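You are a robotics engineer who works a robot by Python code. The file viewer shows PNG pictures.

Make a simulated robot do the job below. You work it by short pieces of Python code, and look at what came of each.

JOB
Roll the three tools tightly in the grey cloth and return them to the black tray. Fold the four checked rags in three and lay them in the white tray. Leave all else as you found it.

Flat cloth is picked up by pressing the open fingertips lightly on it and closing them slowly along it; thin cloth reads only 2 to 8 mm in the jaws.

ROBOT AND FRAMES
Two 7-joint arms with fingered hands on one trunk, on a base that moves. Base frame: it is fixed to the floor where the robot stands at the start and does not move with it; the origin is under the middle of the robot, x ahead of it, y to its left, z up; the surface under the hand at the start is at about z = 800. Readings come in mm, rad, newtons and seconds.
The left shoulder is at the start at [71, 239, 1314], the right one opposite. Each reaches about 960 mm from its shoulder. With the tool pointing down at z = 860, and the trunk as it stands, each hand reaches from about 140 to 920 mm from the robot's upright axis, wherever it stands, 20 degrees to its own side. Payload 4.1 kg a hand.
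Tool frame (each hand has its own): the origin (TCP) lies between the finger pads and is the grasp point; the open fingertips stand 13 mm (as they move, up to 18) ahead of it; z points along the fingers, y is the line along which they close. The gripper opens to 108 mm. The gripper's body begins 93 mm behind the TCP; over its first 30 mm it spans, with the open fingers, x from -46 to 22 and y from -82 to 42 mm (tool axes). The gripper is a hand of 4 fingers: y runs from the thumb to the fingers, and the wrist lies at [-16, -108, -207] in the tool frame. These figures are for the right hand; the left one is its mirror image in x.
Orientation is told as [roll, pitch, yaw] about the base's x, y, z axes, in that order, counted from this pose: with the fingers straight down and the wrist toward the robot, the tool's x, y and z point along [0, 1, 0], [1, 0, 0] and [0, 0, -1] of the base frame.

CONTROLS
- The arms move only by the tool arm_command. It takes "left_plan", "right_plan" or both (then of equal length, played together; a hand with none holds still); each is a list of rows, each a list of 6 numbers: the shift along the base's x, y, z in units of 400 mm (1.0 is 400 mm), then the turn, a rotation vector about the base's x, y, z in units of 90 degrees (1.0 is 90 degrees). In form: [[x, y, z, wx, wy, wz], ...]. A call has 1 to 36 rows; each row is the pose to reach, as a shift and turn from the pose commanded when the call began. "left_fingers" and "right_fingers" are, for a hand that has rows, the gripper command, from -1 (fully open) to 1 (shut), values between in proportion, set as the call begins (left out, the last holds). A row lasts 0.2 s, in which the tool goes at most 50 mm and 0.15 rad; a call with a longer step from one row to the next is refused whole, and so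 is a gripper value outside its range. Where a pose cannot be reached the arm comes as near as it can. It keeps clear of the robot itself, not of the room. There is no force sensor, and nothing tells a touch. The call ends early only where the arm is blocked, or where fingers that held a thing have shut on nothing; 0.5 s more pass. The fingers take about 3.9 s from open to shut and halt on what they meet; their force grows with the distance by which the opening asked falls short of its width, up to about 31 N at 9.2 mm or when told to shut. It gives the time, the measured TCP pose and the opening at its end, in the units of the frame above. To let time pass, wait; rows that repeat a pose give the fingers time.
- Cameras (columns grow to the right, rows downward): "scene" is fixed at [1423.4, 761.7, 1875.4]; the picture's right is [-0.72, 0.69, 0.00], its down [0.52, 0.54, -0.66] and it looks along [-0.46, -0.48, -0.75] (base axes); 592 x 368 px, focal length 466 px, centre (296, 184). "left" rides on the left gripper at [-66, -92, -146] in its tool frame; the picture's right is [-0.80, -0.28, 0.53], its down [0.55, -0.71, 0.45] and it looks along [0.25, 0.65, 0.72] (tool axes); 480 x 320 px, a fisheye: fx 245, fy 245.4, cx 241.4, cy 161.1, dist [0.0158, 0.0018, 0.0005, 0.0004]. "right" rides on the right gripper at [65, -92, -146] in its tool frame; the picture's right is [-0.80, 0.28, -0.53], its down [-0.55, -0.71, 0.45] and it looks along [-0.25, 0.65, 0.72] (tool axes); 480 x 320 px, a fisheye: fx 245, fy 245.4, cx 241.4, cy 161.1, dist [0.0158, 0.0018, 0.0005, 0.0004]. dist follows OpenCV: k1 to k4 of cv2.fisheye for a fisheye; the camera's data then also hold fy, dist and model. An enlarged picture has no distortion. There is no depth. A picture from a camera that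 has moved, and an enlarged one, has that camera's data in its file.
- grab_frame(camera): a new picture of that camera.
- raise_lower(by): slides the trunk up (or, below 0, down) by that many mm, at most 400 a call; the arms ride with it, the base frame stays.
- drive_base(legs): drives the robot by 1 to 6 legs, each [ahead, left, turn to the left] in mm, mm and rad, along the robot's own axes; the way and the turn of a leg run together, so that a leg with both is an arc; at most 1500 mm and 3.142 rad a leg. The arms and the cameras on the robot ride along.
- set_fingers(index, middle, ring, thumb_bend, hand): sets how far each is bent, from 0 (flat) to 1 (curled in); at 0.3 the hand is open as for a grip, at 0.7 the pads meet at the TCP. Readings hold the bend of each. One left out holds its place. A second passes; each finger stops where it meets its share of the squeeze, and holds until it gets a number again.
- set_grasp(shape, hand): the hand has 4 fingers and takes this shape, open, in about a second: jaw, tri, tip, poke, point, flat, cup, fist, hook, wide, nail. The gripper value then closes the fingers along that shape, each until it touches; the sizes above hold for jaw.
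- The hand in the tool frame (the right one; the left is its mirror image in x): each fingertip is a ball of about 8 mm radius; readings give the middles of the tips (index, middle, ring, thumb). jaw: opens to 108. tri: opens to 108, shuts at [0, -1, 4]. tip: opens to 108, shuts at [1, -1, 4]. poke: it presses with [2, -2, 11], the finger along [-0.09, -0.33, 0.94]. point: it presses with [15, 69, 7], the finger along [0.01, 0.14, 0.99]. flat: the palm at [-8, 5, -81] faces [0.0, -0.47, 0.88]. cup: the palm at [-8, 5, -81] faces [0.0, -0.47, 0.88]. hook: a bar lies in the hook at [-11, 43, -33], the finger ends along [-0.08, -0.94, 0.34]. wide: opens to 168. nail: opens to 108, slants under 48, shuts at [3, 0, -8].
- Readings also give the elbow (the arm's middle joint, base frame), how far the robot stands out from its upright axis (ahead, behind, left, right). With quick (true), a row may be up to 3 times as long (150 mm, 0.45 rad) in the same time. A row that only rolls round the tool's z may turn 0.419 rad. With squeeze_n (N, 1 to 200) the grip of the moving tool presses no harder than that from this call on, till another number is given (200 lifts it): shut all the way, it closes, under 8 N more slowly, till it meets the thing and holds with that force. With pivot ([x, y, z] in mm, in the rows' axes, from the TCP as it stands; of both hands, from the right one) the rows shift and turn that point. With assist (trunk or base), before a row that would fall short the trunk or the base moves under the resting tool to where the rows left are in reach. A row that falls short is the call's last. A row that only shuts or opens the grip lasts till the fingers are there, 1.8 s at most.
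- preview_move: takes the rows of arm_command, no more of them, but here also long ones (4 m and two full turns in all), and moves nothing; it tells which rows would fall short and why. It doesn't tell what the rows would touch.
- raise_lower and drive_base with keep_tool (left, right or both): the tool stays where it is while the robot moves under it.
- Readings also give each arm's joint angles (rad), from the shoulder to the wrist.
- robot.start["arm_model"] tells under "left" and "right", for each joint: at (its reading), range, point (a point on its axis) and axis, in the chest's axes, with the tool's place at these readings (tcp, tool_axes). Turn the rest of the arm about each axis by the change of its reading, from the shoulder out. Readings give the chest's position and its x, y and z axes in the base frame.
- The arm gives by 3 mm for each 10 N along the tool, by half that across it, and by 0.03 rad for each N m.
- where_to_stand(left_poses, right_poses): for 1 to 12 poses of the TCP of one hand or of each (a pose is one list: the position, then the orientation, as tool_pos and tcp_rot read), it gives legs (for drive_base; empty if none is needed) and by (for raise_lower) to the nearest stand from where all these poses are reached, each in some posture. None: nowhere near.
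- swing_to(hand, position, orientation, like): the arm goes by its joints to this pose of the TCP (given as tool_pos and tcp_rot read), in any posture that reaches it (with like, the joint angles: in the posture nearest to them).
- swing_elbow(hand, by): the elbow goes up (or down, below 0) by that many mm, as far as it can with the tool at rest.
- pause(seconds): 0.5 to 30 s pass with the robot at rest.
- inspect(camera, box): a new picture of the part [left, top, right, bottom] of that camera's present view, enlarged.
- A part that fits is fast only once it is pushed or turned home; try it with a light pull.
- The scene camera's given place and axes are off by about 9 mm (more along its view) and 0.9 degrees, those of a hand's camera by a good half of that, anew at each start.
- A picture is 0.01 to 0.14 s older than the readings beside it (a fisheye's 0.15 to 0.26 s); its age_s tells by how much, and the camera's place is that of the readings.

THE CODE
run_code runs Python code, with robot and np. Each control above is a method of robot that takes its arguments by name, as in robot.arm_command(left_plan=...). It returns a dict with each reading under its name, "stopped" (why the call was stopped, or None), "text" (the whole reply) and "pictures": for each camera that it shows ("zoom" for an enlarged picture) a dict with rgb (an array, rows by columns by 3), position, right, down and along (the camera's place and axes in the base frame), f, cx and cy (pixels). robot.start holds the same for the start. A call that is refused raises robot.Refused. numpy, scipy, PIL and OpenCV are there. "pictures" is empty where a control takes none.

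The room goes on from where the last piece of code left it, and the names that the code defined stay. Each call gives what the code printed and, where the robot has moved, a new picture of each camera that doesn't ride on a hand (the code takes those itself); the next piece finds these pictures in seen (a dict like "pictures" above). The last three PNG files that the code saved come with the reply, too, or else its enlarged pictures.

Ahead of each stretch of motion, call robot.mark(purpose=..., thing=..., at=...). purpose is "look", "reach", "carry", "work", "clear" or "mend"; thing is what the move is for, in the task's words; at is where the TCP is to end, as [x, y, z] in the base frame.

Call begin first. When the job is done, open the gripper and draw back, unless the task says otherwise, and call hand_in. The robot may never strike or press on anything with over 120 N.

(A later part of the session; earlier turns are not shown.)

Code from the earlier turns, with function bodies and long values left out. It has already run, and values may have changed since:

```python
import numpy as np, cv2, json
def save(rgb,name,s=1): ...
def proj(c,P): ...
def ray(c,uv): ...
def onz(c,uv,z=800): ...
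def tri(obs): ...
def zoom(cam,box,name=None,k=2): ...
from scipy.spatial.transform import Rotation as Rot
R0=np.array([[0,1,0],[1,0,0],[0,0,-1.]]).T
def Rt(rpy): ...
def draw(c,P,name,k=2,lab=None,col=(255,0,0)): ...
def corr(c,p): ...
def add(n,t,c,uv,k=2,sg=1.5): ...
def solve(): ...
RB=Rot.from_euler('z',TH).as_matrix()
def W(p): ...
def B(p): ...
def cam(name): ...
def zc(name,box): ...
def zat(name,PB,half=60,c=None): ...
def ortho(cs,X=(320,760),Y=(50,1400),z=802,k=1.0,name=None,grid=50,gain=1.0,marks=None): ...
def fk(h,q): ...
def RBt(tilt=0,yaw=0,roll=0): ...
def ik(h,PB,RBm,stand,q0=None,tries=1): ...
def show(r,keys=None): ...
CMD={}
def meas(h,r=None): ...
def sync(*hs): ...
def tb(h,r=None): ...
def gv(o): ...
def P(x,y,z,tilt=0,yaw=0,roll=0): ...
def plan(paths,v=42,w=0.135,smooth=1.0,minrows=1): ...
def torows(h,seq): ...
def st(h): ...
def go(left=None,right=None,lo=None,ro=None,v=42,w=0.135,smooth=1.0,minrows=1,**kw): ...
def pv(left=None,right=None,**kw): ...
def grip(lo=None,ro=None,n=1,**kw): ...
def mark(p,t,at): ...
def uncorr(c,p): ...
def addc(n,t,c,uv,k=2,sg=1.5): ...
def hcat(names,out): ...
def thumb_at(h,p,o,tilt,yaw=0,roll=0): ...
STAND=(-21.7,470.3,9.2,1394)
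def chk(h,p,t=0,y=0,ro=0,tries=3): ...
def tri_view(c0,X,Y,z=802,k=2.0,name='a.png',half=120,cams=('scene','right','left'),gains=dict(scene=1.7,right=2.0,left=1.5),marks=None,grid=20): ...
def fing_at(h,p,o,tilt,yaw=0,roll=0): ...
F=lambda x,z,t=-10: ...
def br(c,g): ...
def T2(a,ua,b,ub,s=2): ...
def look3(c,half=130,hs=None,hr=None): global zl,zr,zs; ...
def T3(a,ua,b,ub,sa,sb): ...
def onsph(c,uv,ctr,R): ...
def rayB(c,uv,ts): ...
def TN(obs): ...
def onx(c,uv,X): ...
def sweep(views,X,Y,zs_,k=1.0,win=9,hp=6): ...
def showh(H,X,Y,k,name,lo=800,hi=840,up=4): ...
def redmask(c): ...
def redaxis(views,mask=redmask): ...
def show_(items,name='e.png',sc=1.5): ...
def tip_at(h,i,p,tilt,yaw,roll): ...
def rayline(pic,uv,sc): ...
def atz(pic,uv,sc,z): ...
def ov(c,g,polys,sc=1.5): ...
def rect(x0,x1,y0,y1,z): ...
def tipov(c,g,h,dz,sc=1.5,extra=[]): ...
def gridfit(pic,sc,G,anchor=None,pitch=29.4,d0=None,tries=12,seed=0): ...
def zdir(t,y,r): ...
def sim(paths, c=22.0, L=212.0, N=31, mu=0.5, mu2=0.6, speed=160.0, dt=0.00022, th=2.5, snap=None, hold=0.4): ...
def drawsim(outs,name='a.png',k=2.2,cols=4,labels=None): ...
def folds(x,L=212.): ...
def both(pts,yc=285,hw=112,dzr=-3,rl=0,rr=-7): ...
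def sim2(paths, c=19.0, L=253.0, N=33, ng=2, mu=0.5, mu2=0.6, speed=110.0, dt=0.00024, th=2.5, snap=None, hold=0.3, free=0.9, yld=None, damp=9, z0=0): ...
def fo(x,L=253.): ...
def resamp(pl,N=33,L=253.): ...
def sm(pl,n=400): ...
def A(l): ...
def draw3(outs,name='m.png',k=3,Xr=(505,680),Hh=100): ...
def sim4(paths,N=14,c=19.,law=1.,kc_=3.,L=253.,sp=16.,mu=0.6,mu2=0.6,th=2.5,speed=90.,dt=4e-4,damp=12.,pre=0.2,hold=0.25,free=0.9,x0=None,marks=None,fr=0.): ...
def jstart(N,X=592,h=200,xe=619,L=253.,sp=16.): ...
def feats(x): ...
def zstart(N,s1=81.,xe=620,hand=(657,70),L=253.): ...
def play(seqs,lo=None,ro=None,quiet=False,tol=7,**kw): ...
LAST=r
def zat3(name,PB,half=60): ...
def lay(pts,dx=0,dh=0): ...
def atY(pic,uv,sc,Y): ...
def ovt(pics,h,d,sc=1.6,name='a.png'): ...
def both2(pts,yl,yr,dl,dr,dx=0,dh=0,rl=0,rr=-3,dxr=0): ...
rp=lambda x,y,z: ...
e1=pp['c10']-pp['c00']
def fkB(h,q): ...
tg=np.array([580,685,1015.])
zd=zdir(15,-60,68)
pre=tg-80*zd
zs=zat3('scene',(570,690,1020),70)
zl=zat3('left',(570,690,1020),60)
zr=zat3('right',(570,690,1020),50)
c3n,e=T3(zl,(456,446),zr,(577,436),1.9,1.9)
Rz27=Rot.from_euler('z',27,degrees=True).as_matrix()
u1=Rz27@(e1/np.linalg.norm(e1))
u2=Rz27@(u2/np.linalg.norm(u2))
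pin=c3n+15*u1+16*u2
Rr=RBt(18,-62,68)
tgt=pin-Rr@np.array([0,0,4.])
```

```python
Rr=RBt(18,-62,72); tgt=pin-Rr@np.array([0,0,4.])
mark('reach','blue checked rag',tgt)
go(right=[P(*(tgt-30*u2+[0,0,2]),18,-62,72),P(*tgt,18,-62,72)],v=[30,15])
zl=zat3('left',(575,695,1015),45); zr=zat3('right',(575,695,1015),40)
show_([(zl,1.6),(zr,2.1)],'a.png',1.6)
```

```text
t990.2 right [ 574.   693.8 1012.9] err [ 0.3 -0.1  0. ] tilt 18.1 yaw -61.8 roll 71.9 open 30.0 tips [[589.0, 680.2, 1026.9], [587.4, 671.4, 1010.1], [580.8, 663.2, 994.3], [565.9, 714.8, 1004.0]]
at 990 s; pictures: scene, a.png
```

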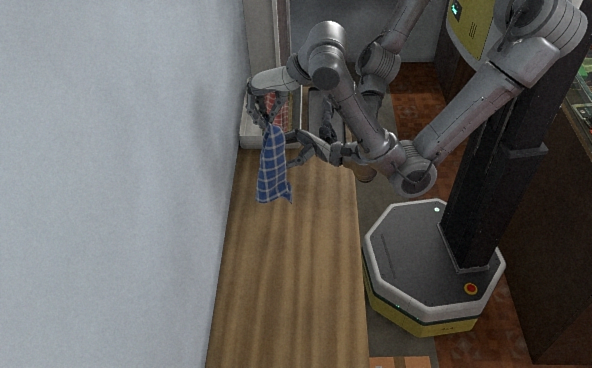

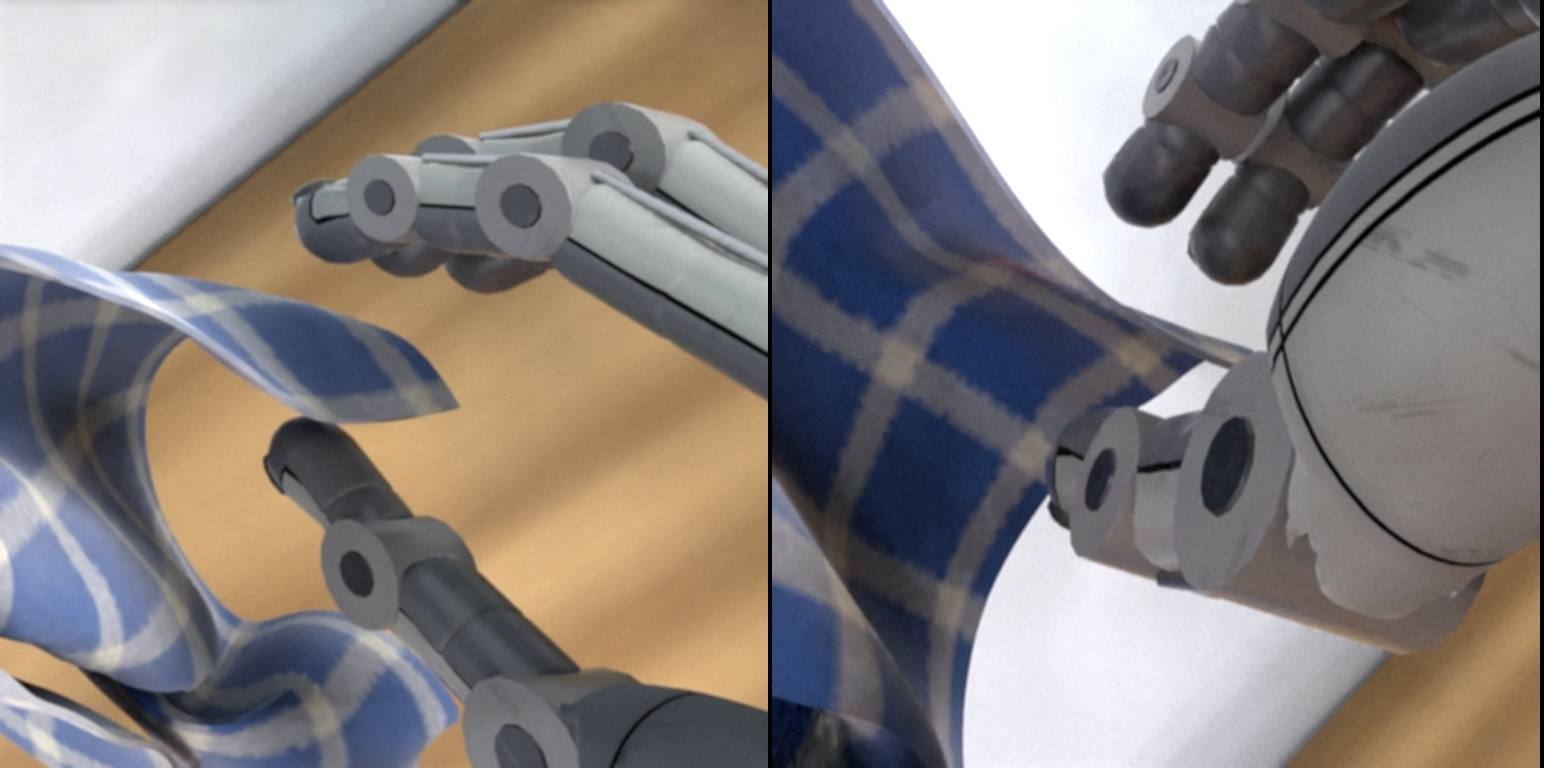

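```python
grip(ro=0,n=2,squeeze_n=11)
zl=zat3('left',(575,695,1015),45); zr=zat3('right',(575,695,1015),40)
show_([(zl,1.6),(zr,2.1)],'a.png',1.6)
```

```text
t993.1 right [ 573.9  694.1 1012.8] err [ 0.1  0.2 -0.1] tilt 18.1 yaw -61.8 roll 71.9 open 0.0 tips [[581.9, 695.2, 1021.6], [578.6, 690.1, 1002.6], [570.5, 682.7, 987.2], [573.8, 701.9, 1010.3]]
at 993 s; pictures: scene, a.png
```

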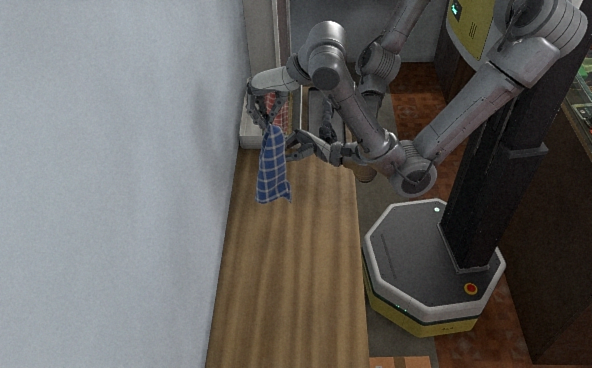

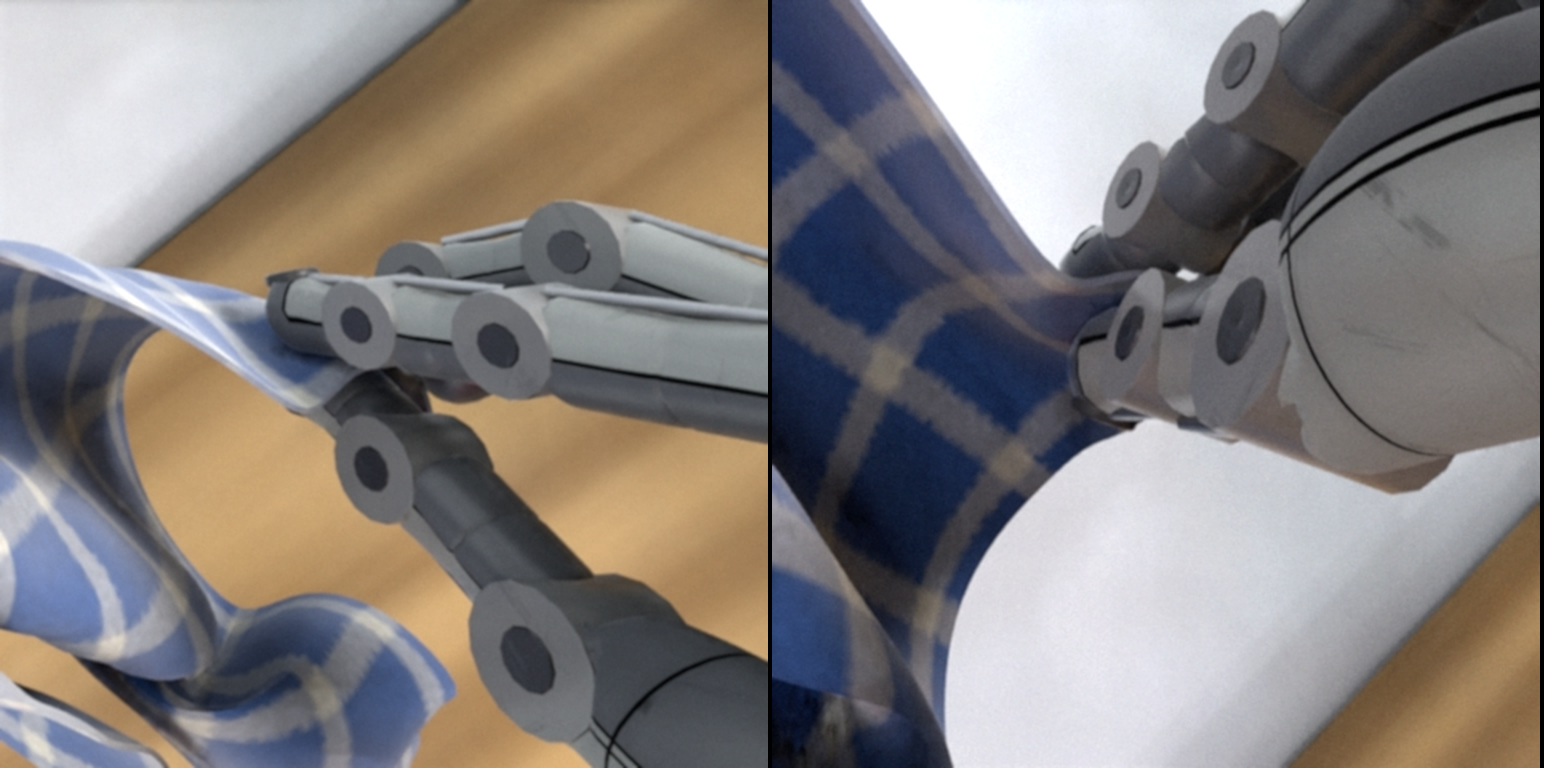

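```python
Rp=[P(560,630,1075,10,-38,45),P(535,595,1140,3,-12,12),P(520,590,1190,0,0,-12)]
Lp=[P(570,760,1180,8,-16,-5),P(540,762,1110,5,-24,-32),P(520,700,1055,0,-30,-55)]
print([round(np.linalg.norm(a[0]-b[0])) for a,b in zip(Rp,Lp)])
sq=plan({'left':Lp,'right':Rp},v=35); print([round(np.linalg.norm(a[0]-b[0])) for a,b in zip(sq['left'],sq['right'])])
pv(left=Lp,right=Rp,v=35)
chk('left',(520,700,1055),0,-30,-55)
```

```text
[167, 170, 174]
[178, 170, 165, 165, 164, 157, 153, 155, 160, 167, 162, 162, 168, 174]
every row is in reach
left fingertips at the last pose, as now bent (base frame): [[854.0, 122.0, 1061.0], [864.0, 124.0, 1044.0], [878.0, 130.0, 1031.0], [857.0, 136.0, 1053.0]]
right fingertips at the last pose, as now bent (base frame): [[794.0, 51.0, 1183.0], [778.0, 40.0, 1186.0], [766.0, 30.0, 1195.0], [780.0, 55.0, 1186.0]]
   left (520, 700, 1055) 0 -30 -55 [ 0.48  0.19  0.31  1.24 -1.97  1.79  2.83] err 0.3 margin 0.18 elbow [ 208.  815. 1076.] wrist [ 516.  909. 1160.]
at 993 s; pictures: scene
```

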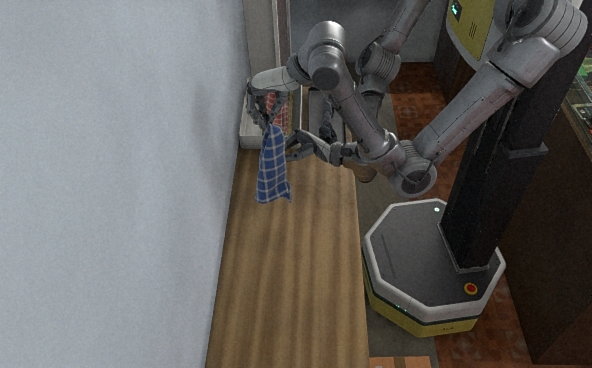

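```python
mark('work','blue checked rag',(520,590,1190))
go(left=Lp,right=Rp,v=35)
print(LAST['left_joint angles'],LAST['right_joint angles'])
zs=zat3('scene',(520,640,1040),170); l=cam('left'); r=cam('right')
show_([(zs,1.6)],'a.png',2); show_([(l,1.6),(r,2.1)],'b.png',2)
```

```text
t996.7 left [ 520.1  699.5 1054.8] err [ 0.1 -0.5 -0.2] tilt -0.0 yaw -30.1 roll -55.0 open 0.0 tips [[518.5, 690.3, 1061.4], [523.2, 698.9, 1043.3], [528.8, 712.6, 1030.8], [509.4, 701.2, 1054.0]]
t996.7 right [ 520.2  590.4 1190. ] err [0.2 0.4 0. ] tilt -0.2 yaw -0.1 roll -12.2 open 0.0 tips [[526.5, 598.1, 1181.4], [522.3, 579.7, 1187.6], [520.3, 562.7, 1195.6], [516.1, 591.7, 1185.8]]
[0.459, 0.218, 0.264, 1.269, -1.916, 1.763, 2.848] [1.424, 0.424, -1.314, 2.07, 0.932, -2.018, 1.883]
at 997 s; pictures: scene, a.png, b.png
```

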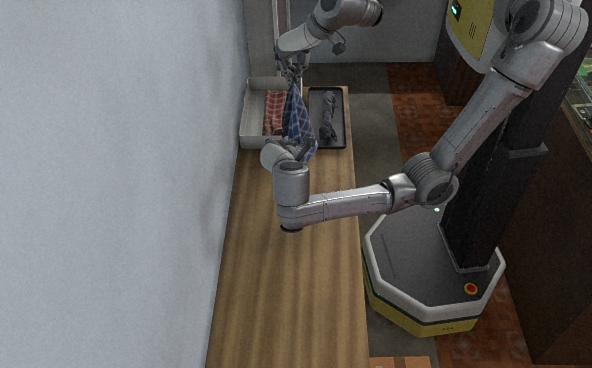

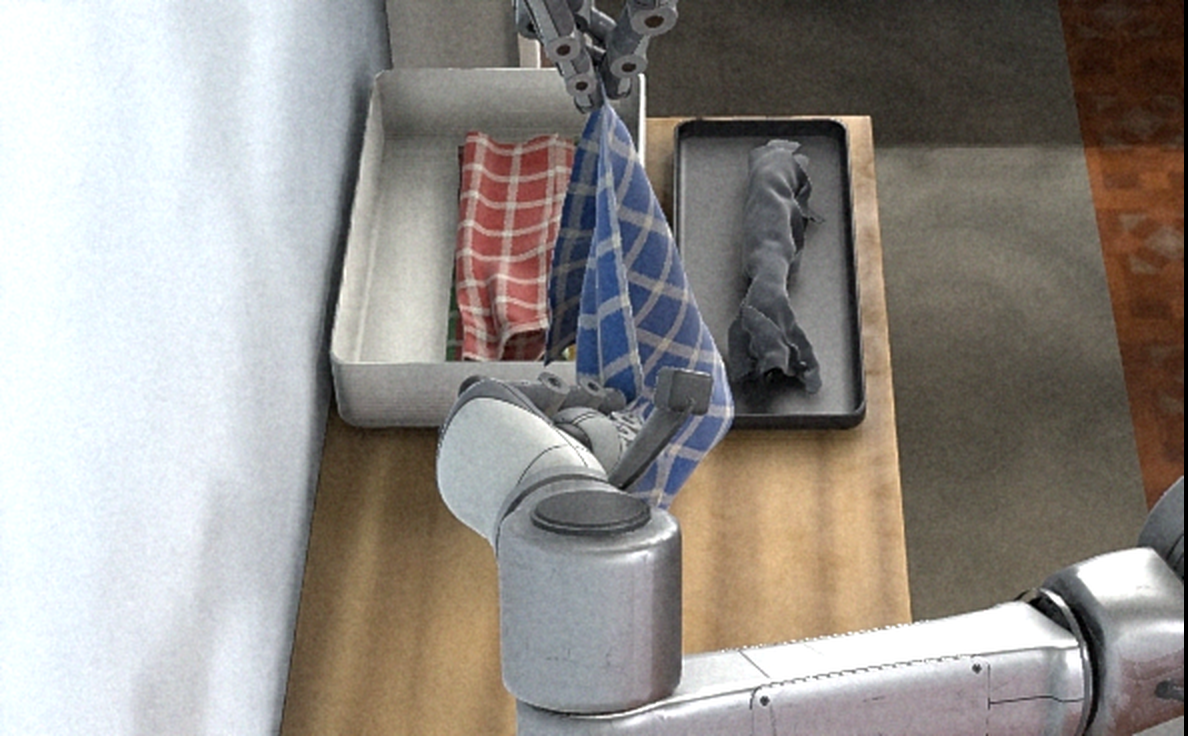

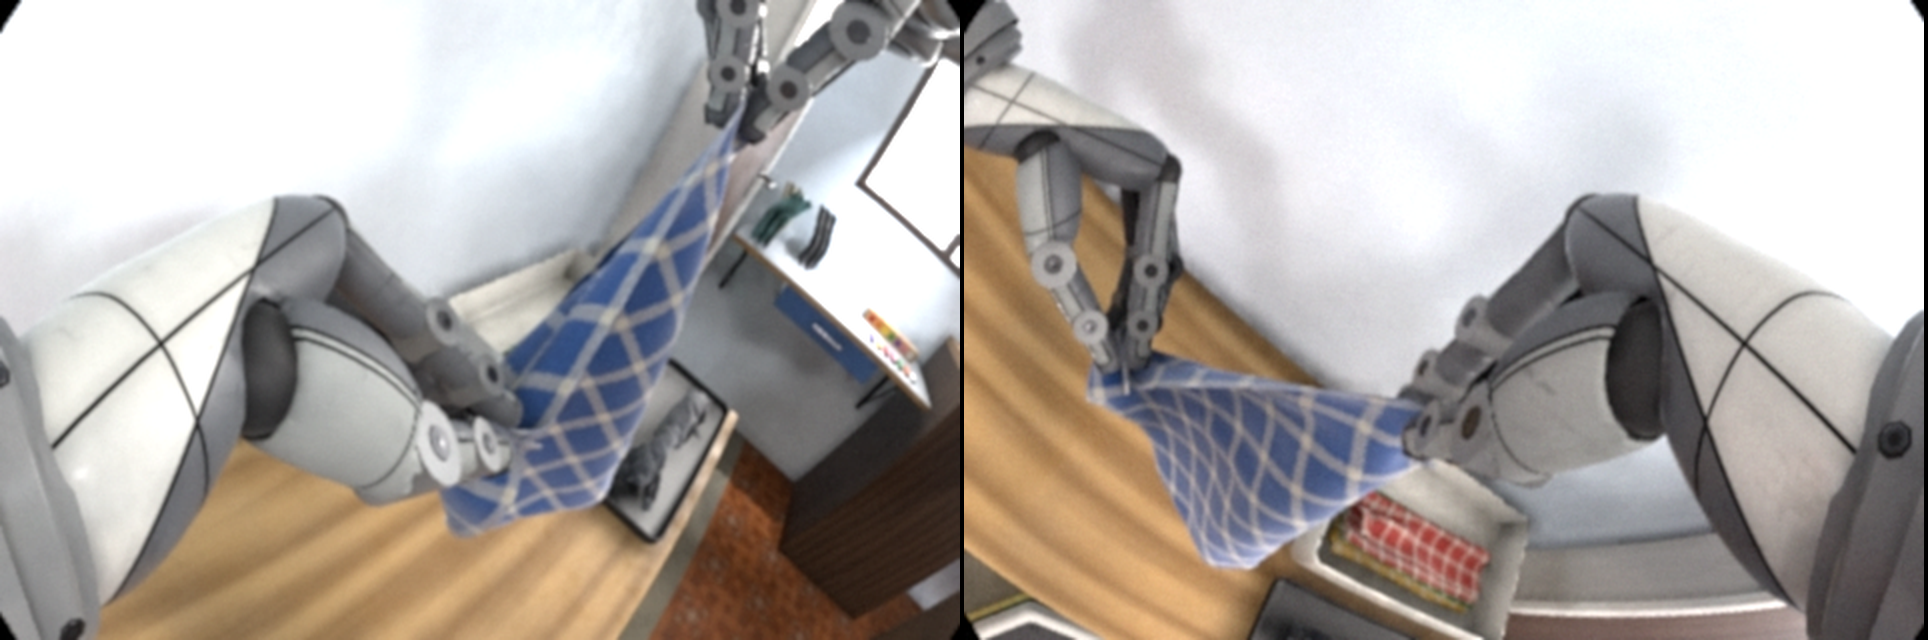

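```python
mark('clear','blue checked rag',(530,830,1110))
grip(lo=30,n=1)
go(left=[P(528,735,1075,0,-28,-55),P(530,830,1110,0,-20,-55)],v=[25,42])
robot.pause(seconds=0.8)
print(LAST['left_joint angles'])
zs=zat3('scene',(520,610,1030),170); l=cam('left'); r=cam('right')
show_([(zs,1.6)],'a.png',2); show_([(l,1.6),(r,2.1)],'b.png',2)
zl=zat3('left',(520,610,1030),150); zr=zat3('right',(520,610,1000),110)
show_([(zl,1.6),(zr,2.1)],'c.png',1.9)
```

```text
t998.5 left [ 520.4  700.  1054.6] err [ 0.4  0.  -0.4] tilt -0.0 yaw -30.1 roll -55.0 open 29.7 tips [[536.0, 680.5, 1059.7], [541.2, 689.8, 1043.5], [549.1, 702.7, 1031.8], [498.7, 710.3, 1052.6]]
t1000.4 left [ 530.4  830.5 1109.5] err [ 0.4  0.5 -0.5] tilt -0.2 yaw -20.3 roll -55.0 open 29.7 tips [[549.1, 813.9, 1114.5], [552.6, 823.9, 1098.3], [558.2, 838.0, 1086.6], [508.0, 836.8, 1106.9]]
[0.508, 0.408, 0.407, 1.197, -1.836, 1.806, 2.902]
at 1003 s; pictures: scene, a.png, b.png, c.png
```

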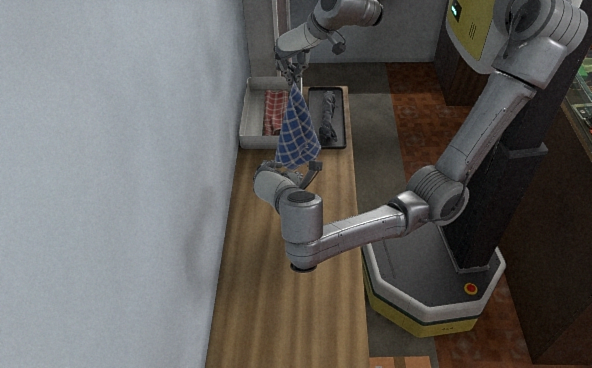

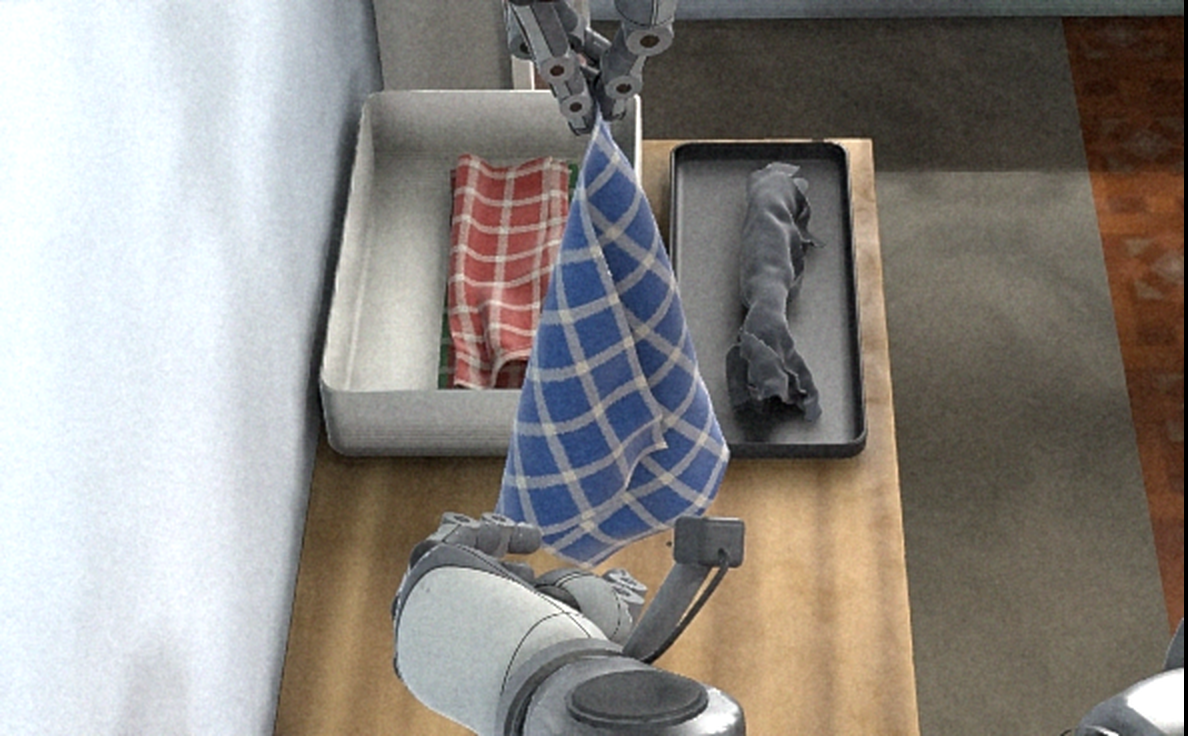

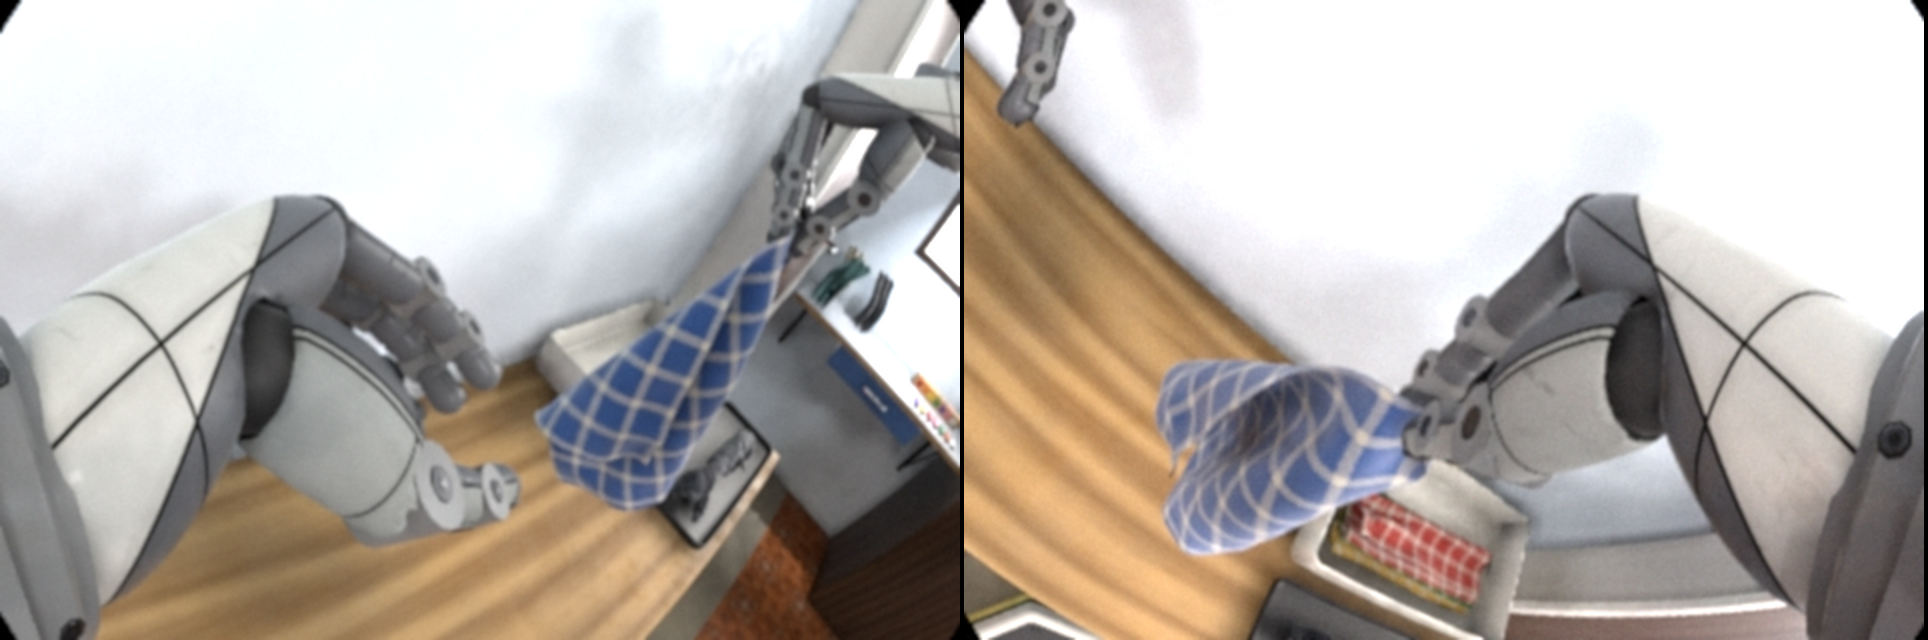

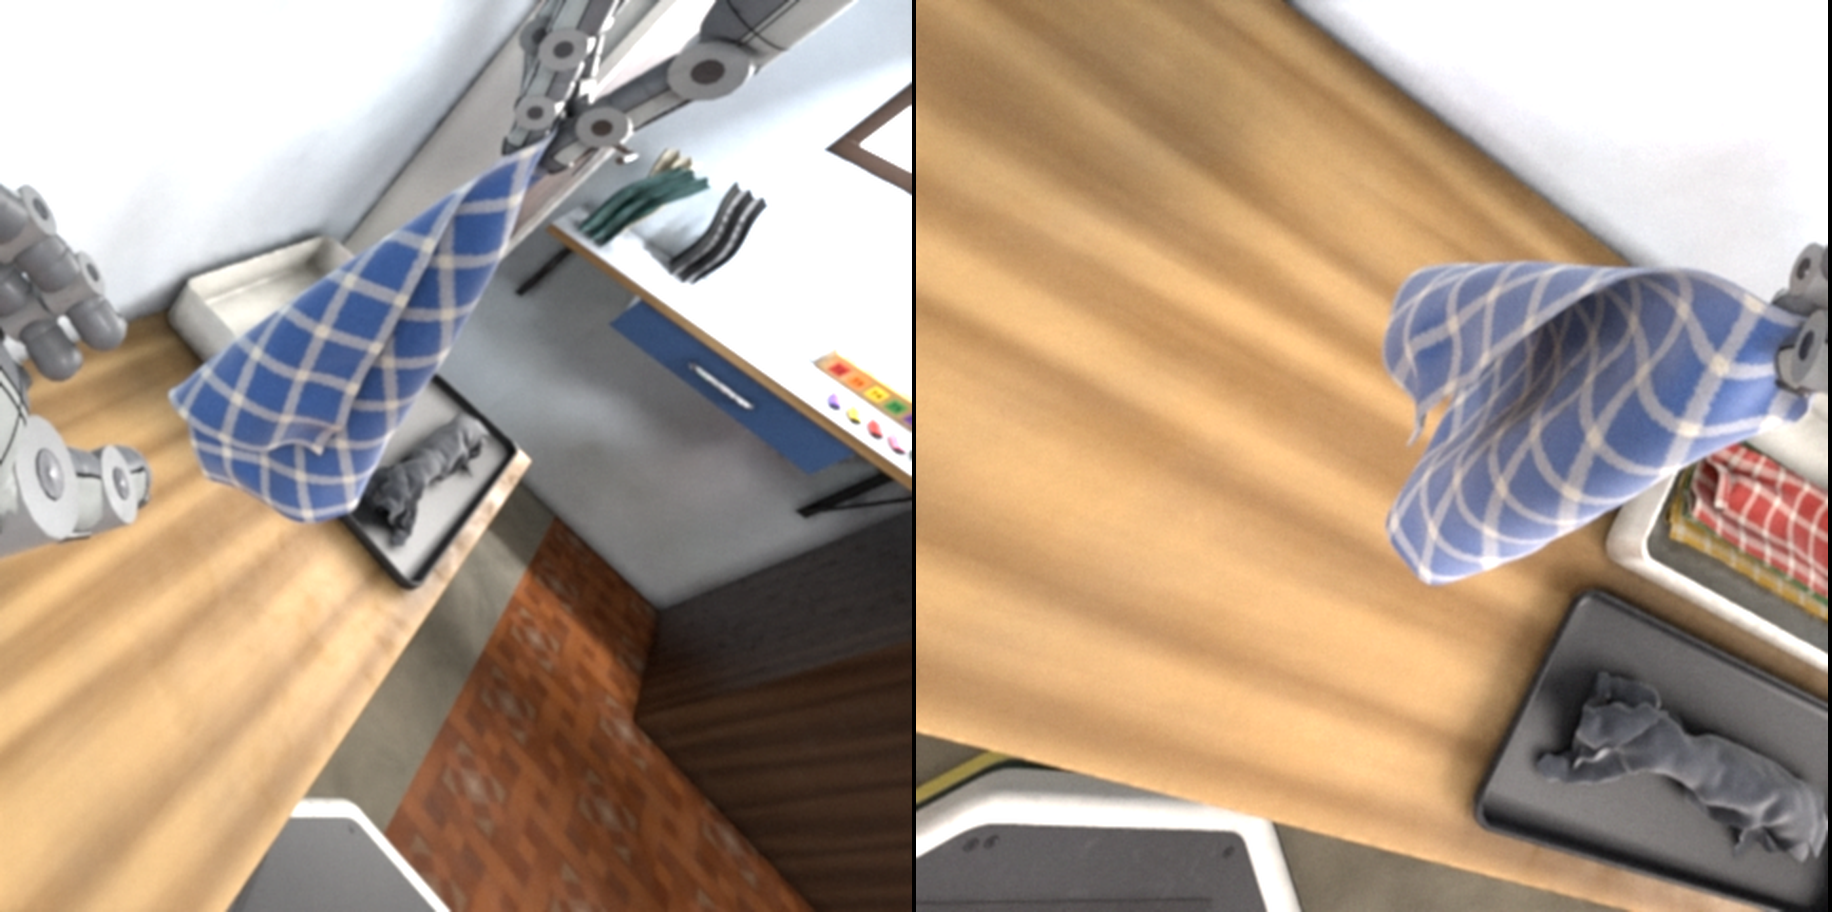

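```python
c1,e=TN([(zs,(667,447),2),(zl,(320,453),1.9),(zr,(492,445),1.9)]); print(c1,e)
zs=zat3('scene',c1+[15,-5,10],50); zl=zat3('left',c1+[15,-5,10],45); zr=zat3('right',c1+[15,-5,10],50)
show_([(zs,1.6)],'a.png',2); show_([(zl,1.6),(zr,2.1)],'b.png',1.9)
```

```text
[488.  629.8 992.7] [1.2 0.9 1.3]
at 1006 s; pictures: a.png, b.png
```

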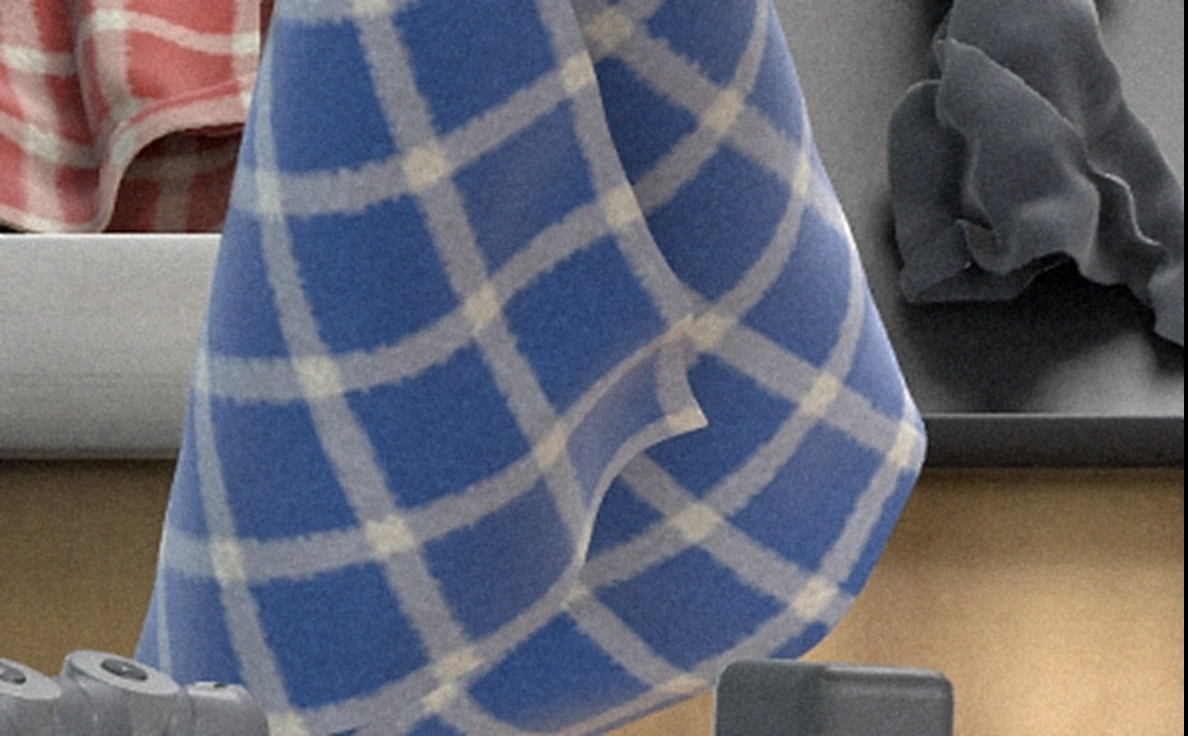

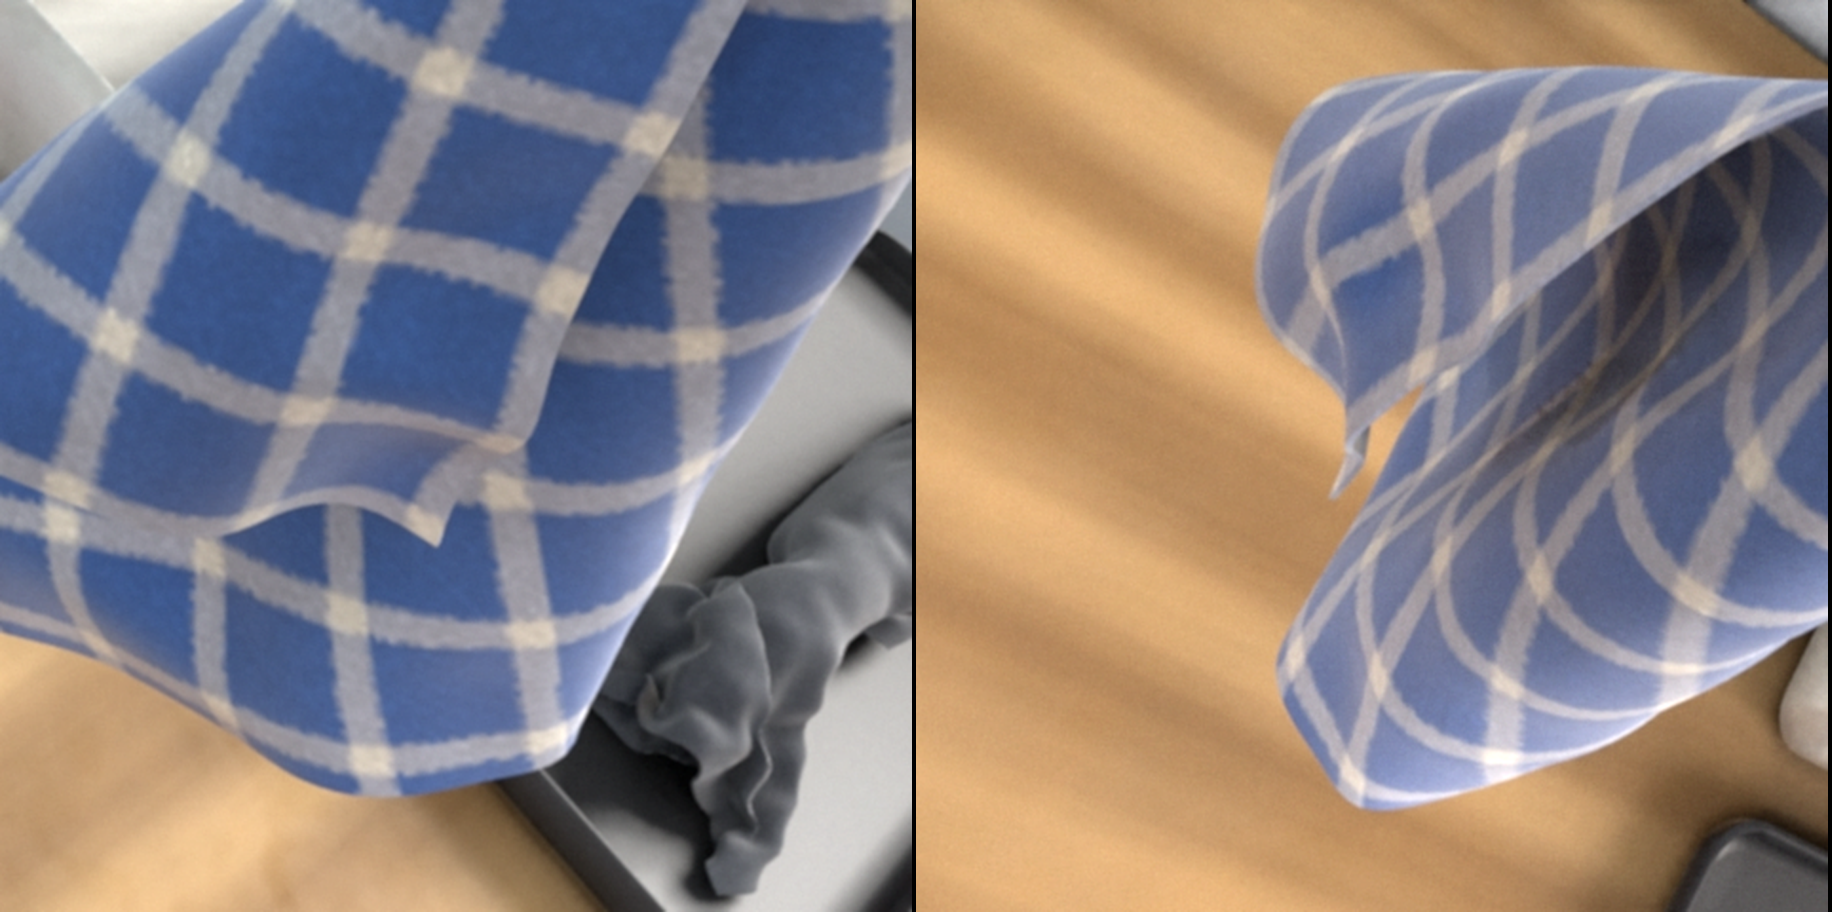

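```python
Q={}
for n,a,b,c in [('cor',(706,427),(438,546),(417,497)),('A',(688,415),(428,527),(424,488)),('B',(688,325),(500,445),(509,365)),('C',(620,208),(560,290),(584,300)),('D',(548,445),(308,410),(406,283)),('E',(482,308),(368,242),(504,218))]:
    Q[n],e=TN([(zs,a,2),(zl,b,1.9),(zr,c,1.9)]); print(n,Q[n],e)
for n,a,b in [('F',(582,545),(262,512)),('G',(458,660),(68,490)),('b1',(710,332),(503,488)),('b2',(693,522),(345,612)),('b3',(818,395),(530,635)),('b4',(570,595),(208,555)),('b5',(812,597),(370,762)),('b6',(905,440),(548,740))]:
    Q[n],e=T3(zs,a,zl,b,2,1.9); print(n,Q[n],e)
```

```text
cor [486.4 627.3 990.9] [0.9 0.9 0.1]
A [488.8 627.3 992.6] [1.6 1.5 1. ]
B [ 494.5  635.8 1022.5] [ 5.9  5.1 10.3]
C [ 503.5  636.6 1048.7] [4.7 4.5 8.9]
D [ 510.3  654.4 1012.9] [1.2 1.1 0.2]
E [ 520.1  651.5 1039.4] [1.2 1.1 0.4]
F [505.8 646.4 984.3] 0.3
G [524.9 670.4 980.7] 1.6
b1 [486.9 594.4 981.6] 0.9
b2 [490.1 581.7 925. ] 0.7
b3 [468.3 571.3 945.2] 0.1
b4 [509.5 620.8 946.1] 1.0
b5 [468.9 536.5 861.2] 0.4
b6 [452.9 551.5 915.1] 0.5
at 1006 s; pictures: none, as the robot has not moved
```

```python
for n,a,b,c in [('B',(688,325),(500,445),(442,418)),('C',(620,208),(560,290),(509,365)),('C2',(578,72),(652,132),(584,300))]:
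    Q[n],e=TN([(zs,a,2),(zl,b,1.9),(zr,c,1.9)]); print(n,Q[n],e)
for a,b in [('A','B'),('B','C'),('A','F'),('B','D'),('F','D'),('F','G'),('A','D')]: print(a,b,Q[b]-Q[a],np.linalg.norm(Q[b]-Q[a]).round(1))
n=np.cross(Q['B']-Q['A'],Q['F']-Q['A']); n/=np.linalg.norm(n); print(n,np.degrees(np.arctan2(n[1],n[0])))
```

```text
B [ 490.7  637.3 1022. ] [2.5 1.9 2.3]
C [ 499.2  637.5 1047.3] [1.2 1.1 0.3]
C2 [ 505.   639.2 1076.4] [1.3 1.2 0.6]
A B [ 1.9 10.  29.4] 31.1
B C [ 8.5  0.2 25.3] 26.7
A F [17.  19.1 -8.3] 26.9
B D [19.6 17.1 -9.1] 27.6
F D [ 4.5  8.  28.6] 30.0
F G [19.1 24.  -3.6] 30.9
A D [21.5 27.1 20.3] 40.1
[-0.77  0.62 -0.16] 141.34355253282473
at 1006 s; pictures: none, as the robot has not moved
```

```python
qn=[0.46,-0.04,-1.3,1.4,-1.0,-1.76,2.76]
for pos,t,yw,ro in [((560,600,1165),10,-40,-5),((560,600,1165),5,-30,-10),((580,620,1165),10,-45,0),((580,560,1165),10,-50,-5),((600,600,1165),15,-50,-5)]:
    q,e,mg,pts=ik('right',pos,RBt(t,yw,ro),STAND,q0=LAST['right_joint angles']); print('R',pos,t,yw,ro,q,round(e,1),round(mg,2),pts[3].round(),pts[5].round())
for pos,t,yw,ro in [((575,655,975),0,85,-72),((575,655,975),-10,95,-72),((595,615,975),0,85,-72),((595,615,975),-10,75,-72)]:
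    q,e,mg,pts=ik('left',pos,RBt(t,yw,ro),STAND,q0=qn); print('L',pos,t,yw,ro,q,round(e,1),round(mg,2),pts[3].round(),pts[5].round())
```

```text
R (560, 600, 1165) 10 -40 -5 [ 1.85  0.27 -1.79  1.75  1.43 -1.76  2.64] 0.0 0.24 [ 457.  386. 1505.] [ 452.  693. 1351.]
R (560, 600, 1165) 5 -30 -10 [ 1.79  0.32 -1.72  1.77  1.36 -1.76  2.41] 0.0 0.24 [ 469.  361. 1488.] [ 461.  680. 1361.]
R (580, 620, 1165) 10 -45 0 [ 1.83  0.23 -1.78  1.65  1.41 -1.76  2.69] 0.0 0.24 [ 456.  396. 1493.] [ 468.  709. 1350.]
R (580, 560, 1165) 10 -50 -5 [ 1.86  0.32 -1.83  1.72  1.53 -1.76  2.7 ] 0.0 0.24 [ 461.  368. 1512.] [ 490.  671. 1351.]
R (600, 600, 1165) 15 -50 -5 [ 1.9   0.16 -1.9   1.49  1.56 -1.77  2.62] 0.0 0.24 [ 440.  427. 1503.] [ 500.  722. 1337.]
L (575, 655, 975) 0 85 -72 [-0.02 -0.15 -0.45  1.44 -1.45 -0.88  2.84] 0.6 0.16 [  44.  651. 1018.] [ 365.  565. 1024.]
L (575, 655, 975) -10 95 -72 [ 0.04 -0.2  -0.48  1.41 -1.34 -1.09  2.93] 1.1 0.07 [  65.  636. 1023.] [ 382.  540. 1043.]
L (595, 615, 975) 0 85 -72 [ 0.08 -0.17 -0.53  1.33 -1.43 -1.    2.89] 0.9 0.11 [  76.  648. 1023.] [ 385.  525. 1025.]
L (595, 615, 975) -10 75 -72 [ 0.05 -0.07 -0.57  1.49 -1.12 -0.85  2.76] 0.1 0.24 [  62.  683. 1015.] [ 375.  572. 1042.]
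at 1006 s; pictures: none, as the robot has not moved
```

```python
HR=np.array([590,590,1170.]); yR=-48
Rz=Rot.from_euler('z',yR,degrees=True).as_matrix()
pin1=HR+Rz@np.array([-23,53,-190.]); print('expected pinch',pin1)
preL=pin1-100*zdir(0,65,-72); print(preL)
qa=np.array(LAST['left_joint angles'])
q,e,mg,pts=ik('left',preL,RBt(0,65,-72),STAND,q0=[0.3,0.1,-0.5,1.4,-1.3,-0.8,2.76]); print(q,e,mg,pts[3].round(),pts[5].round())
for s in np.linspace(0,1,9):
    p,Rr,pts=fkB('left',qa+(q-qa)*s); e_=Rot.from_matrix(Rr@R0.T).as_euler('xyz',degrees=True); print(round(s,2),p.round(),'tilt %.0f yaw %.0f roll %.0f'%(-e_[1],e_[2],e_[0]),pts[3].round(),pts[5].round())
Rp=[P(560,590,1178,5,-22,-10),P(*HR,10,yR,-8)]
pv(right=Rp)
Lp=[P(520,790,1070,0,20,-66),P(*preL,0,65,-72)]
pv(left=Lp)
```

```text
expected pinch [614.   642.56 980.  ]
[ 527.8   682.75 1010.9 ]
[-0.07  0.27 -0.65  1.82 -1.   -0.78  2.64] 0.020104876087513022 0.36599746866645555 [  -4.  800. 1019.] [ 299.  670. 1059.]
0.0 [ 525.  829. 1114.] tilt 0 yaw -20 roll -55 [ 204.  896. 1110.] [ 486. 1034. 1220.]
0.12 [ 564.  794. 1103.] tilt 10 yaw -13 roll -53 [ 183.  887. 1092.] [ 480.  992. 1195.]
0.25 [ 592.  759. 1102.] tilt 18 yaw -4 roll -55 [ 159.  877. 1076.] [ 470.  947. 1170.]
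0.38 [ 610.  729. 1106.] tilt 25 yaw 6 roll -60 [ 135.  866. 1061.] [ 454.  900. 1144.]
0.5 [ 616.  707. 1110.] tilt 27 yaw 19 roll -67 [ 109.  854. 1048.] [ 433.  853. 1119.]
0.62 [ 612.  695. 1106.] tilt 25 yaw 32 roll -74 [  82.  842. 1037.] [ 406.  805. 1097.]
0.75 [ 598.  689. 1089.] tilt 19 yaw 44 roll -78 [  54.  829. 1029.] [ 375.  759. 1079.]
0.88 [ 571.  687. 1057.] tilt 10 yaw 55 roll -78 [  25.  815. 1023.] [ 338.  713. 1066.]
1.0 [ 528.  683. 1011.] tilt 0 yaw 65 roll -72 [  -4.  800. 1019.] [ 299.  670. 1059.]
every row is in reach
right fingertips at the last pose, as now bent (base frame): [[843.0, -9.0, 1164.0], [824.0, -2.0, 1166.0], [807.0, 2.0, 1174.0], [836.0, 3.0, 1165.0]]
every row is in reach
left fingertips at the last pose, as now bent (base frame): [[880.0, 111.0, 1018.0], [878.0, 116.0, 999.0], [875.0, 125.0, 984.0], [835.0, 99.0, 1009.0]]
at 1006 s; pictures: scene
```

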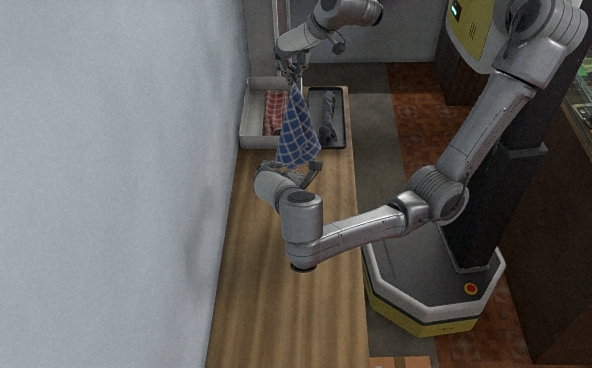

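```python
pA=np.array([490,730,1020.]); RA=RBt(0,62,-72)
q,e,mg,pts=ik('left',pA,RA,STAND,q0=q); print(q,e,mg)
print([fkB('left',qa+(q-qa)*s)[0].round().tolist() for s in np.linspace(0,1,7)])
mark('work','blue checked rag',HR)
go(right=Rp,v=32,w=0.11)
print(LAST['right_joint angles'])
mark('reach','blue checked rag',pA)
r=robot.swing_to(hand='left',position=[float(x) for x in W(pA)],orientation=[float(x) for x in Rot.from_matrix(RB@RA@R0.T).as_euler('xyz')],like=[float(x) for x in q])
LAST=r; print(r['stopped']); sync('left'); st('left'); st('right'); print(LAST['left_joint angles'])
zs=zat3('scene',(590,600,1020),170); l=cam('left'); r=cam('right')
show_([(zs,1.6)],'a.png',2); show_([(l,1.6),(r,2.1)],'b.png',2)
```

```text
[-0.15  0.42 -0.6   1.94 -0.92 -0.7   2.64] 0.005327689803669077 0.36202471876585385
[[525.0, 829.0, 1114.0], [565.0, 794.0, 1106.0], [587.0, 760.0, 1112.0], [590.0, 735.0, 1119.0], [577.0, 725.0, 1113.0], [546.0, 728.0, 1081.0], [490.0, 730.0, 1020.0]]
t1008.9 right [ 589.8  590.1 1169. ] err [-0.2  0.1 -1. ] tilt 10.1 yaw -48.1 roll -8.1 open 0.0 tips [[601.4, 589.9, 1163.1], [582.9, 581.0, 1165.4], [568.6, 571.8, 1172.5], [588.8, 593.7, 1164.3]]
[1.669, 0.264, -1.592, 1.585, 1.351, -2.023, 2.567]
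None
t1012.2 left [ 489.8  730.7 1019.1] err [0. 0. 0.] tilt -0.1 yaw 61.8 roll -71.8 open 29.7 tips [[507.2, 747.8, 1026.6], [502.2, 750.2, 1008.0], [492.6, 755.8, 992.4], [481.1, 709.0, 1017.1]]
t1012.2 right [ 590.   590.4 1169.4] err [ 0.   0.4 -0.6] tilt 10.1 yaw -48.1 roll -8.1 open 0.0 tips [[601.6, 590.3, 1163.5], [583.1, 581.4, 1165.8], [568.8, 572.1, 1172.9], [589.0, 594.0, 1164.7]]
[-0.192, 0.363, -0.55, 1.958, -0.892, -0.646, 2.541]
at 1013 s; pictures: scene, a.png, b.png
```

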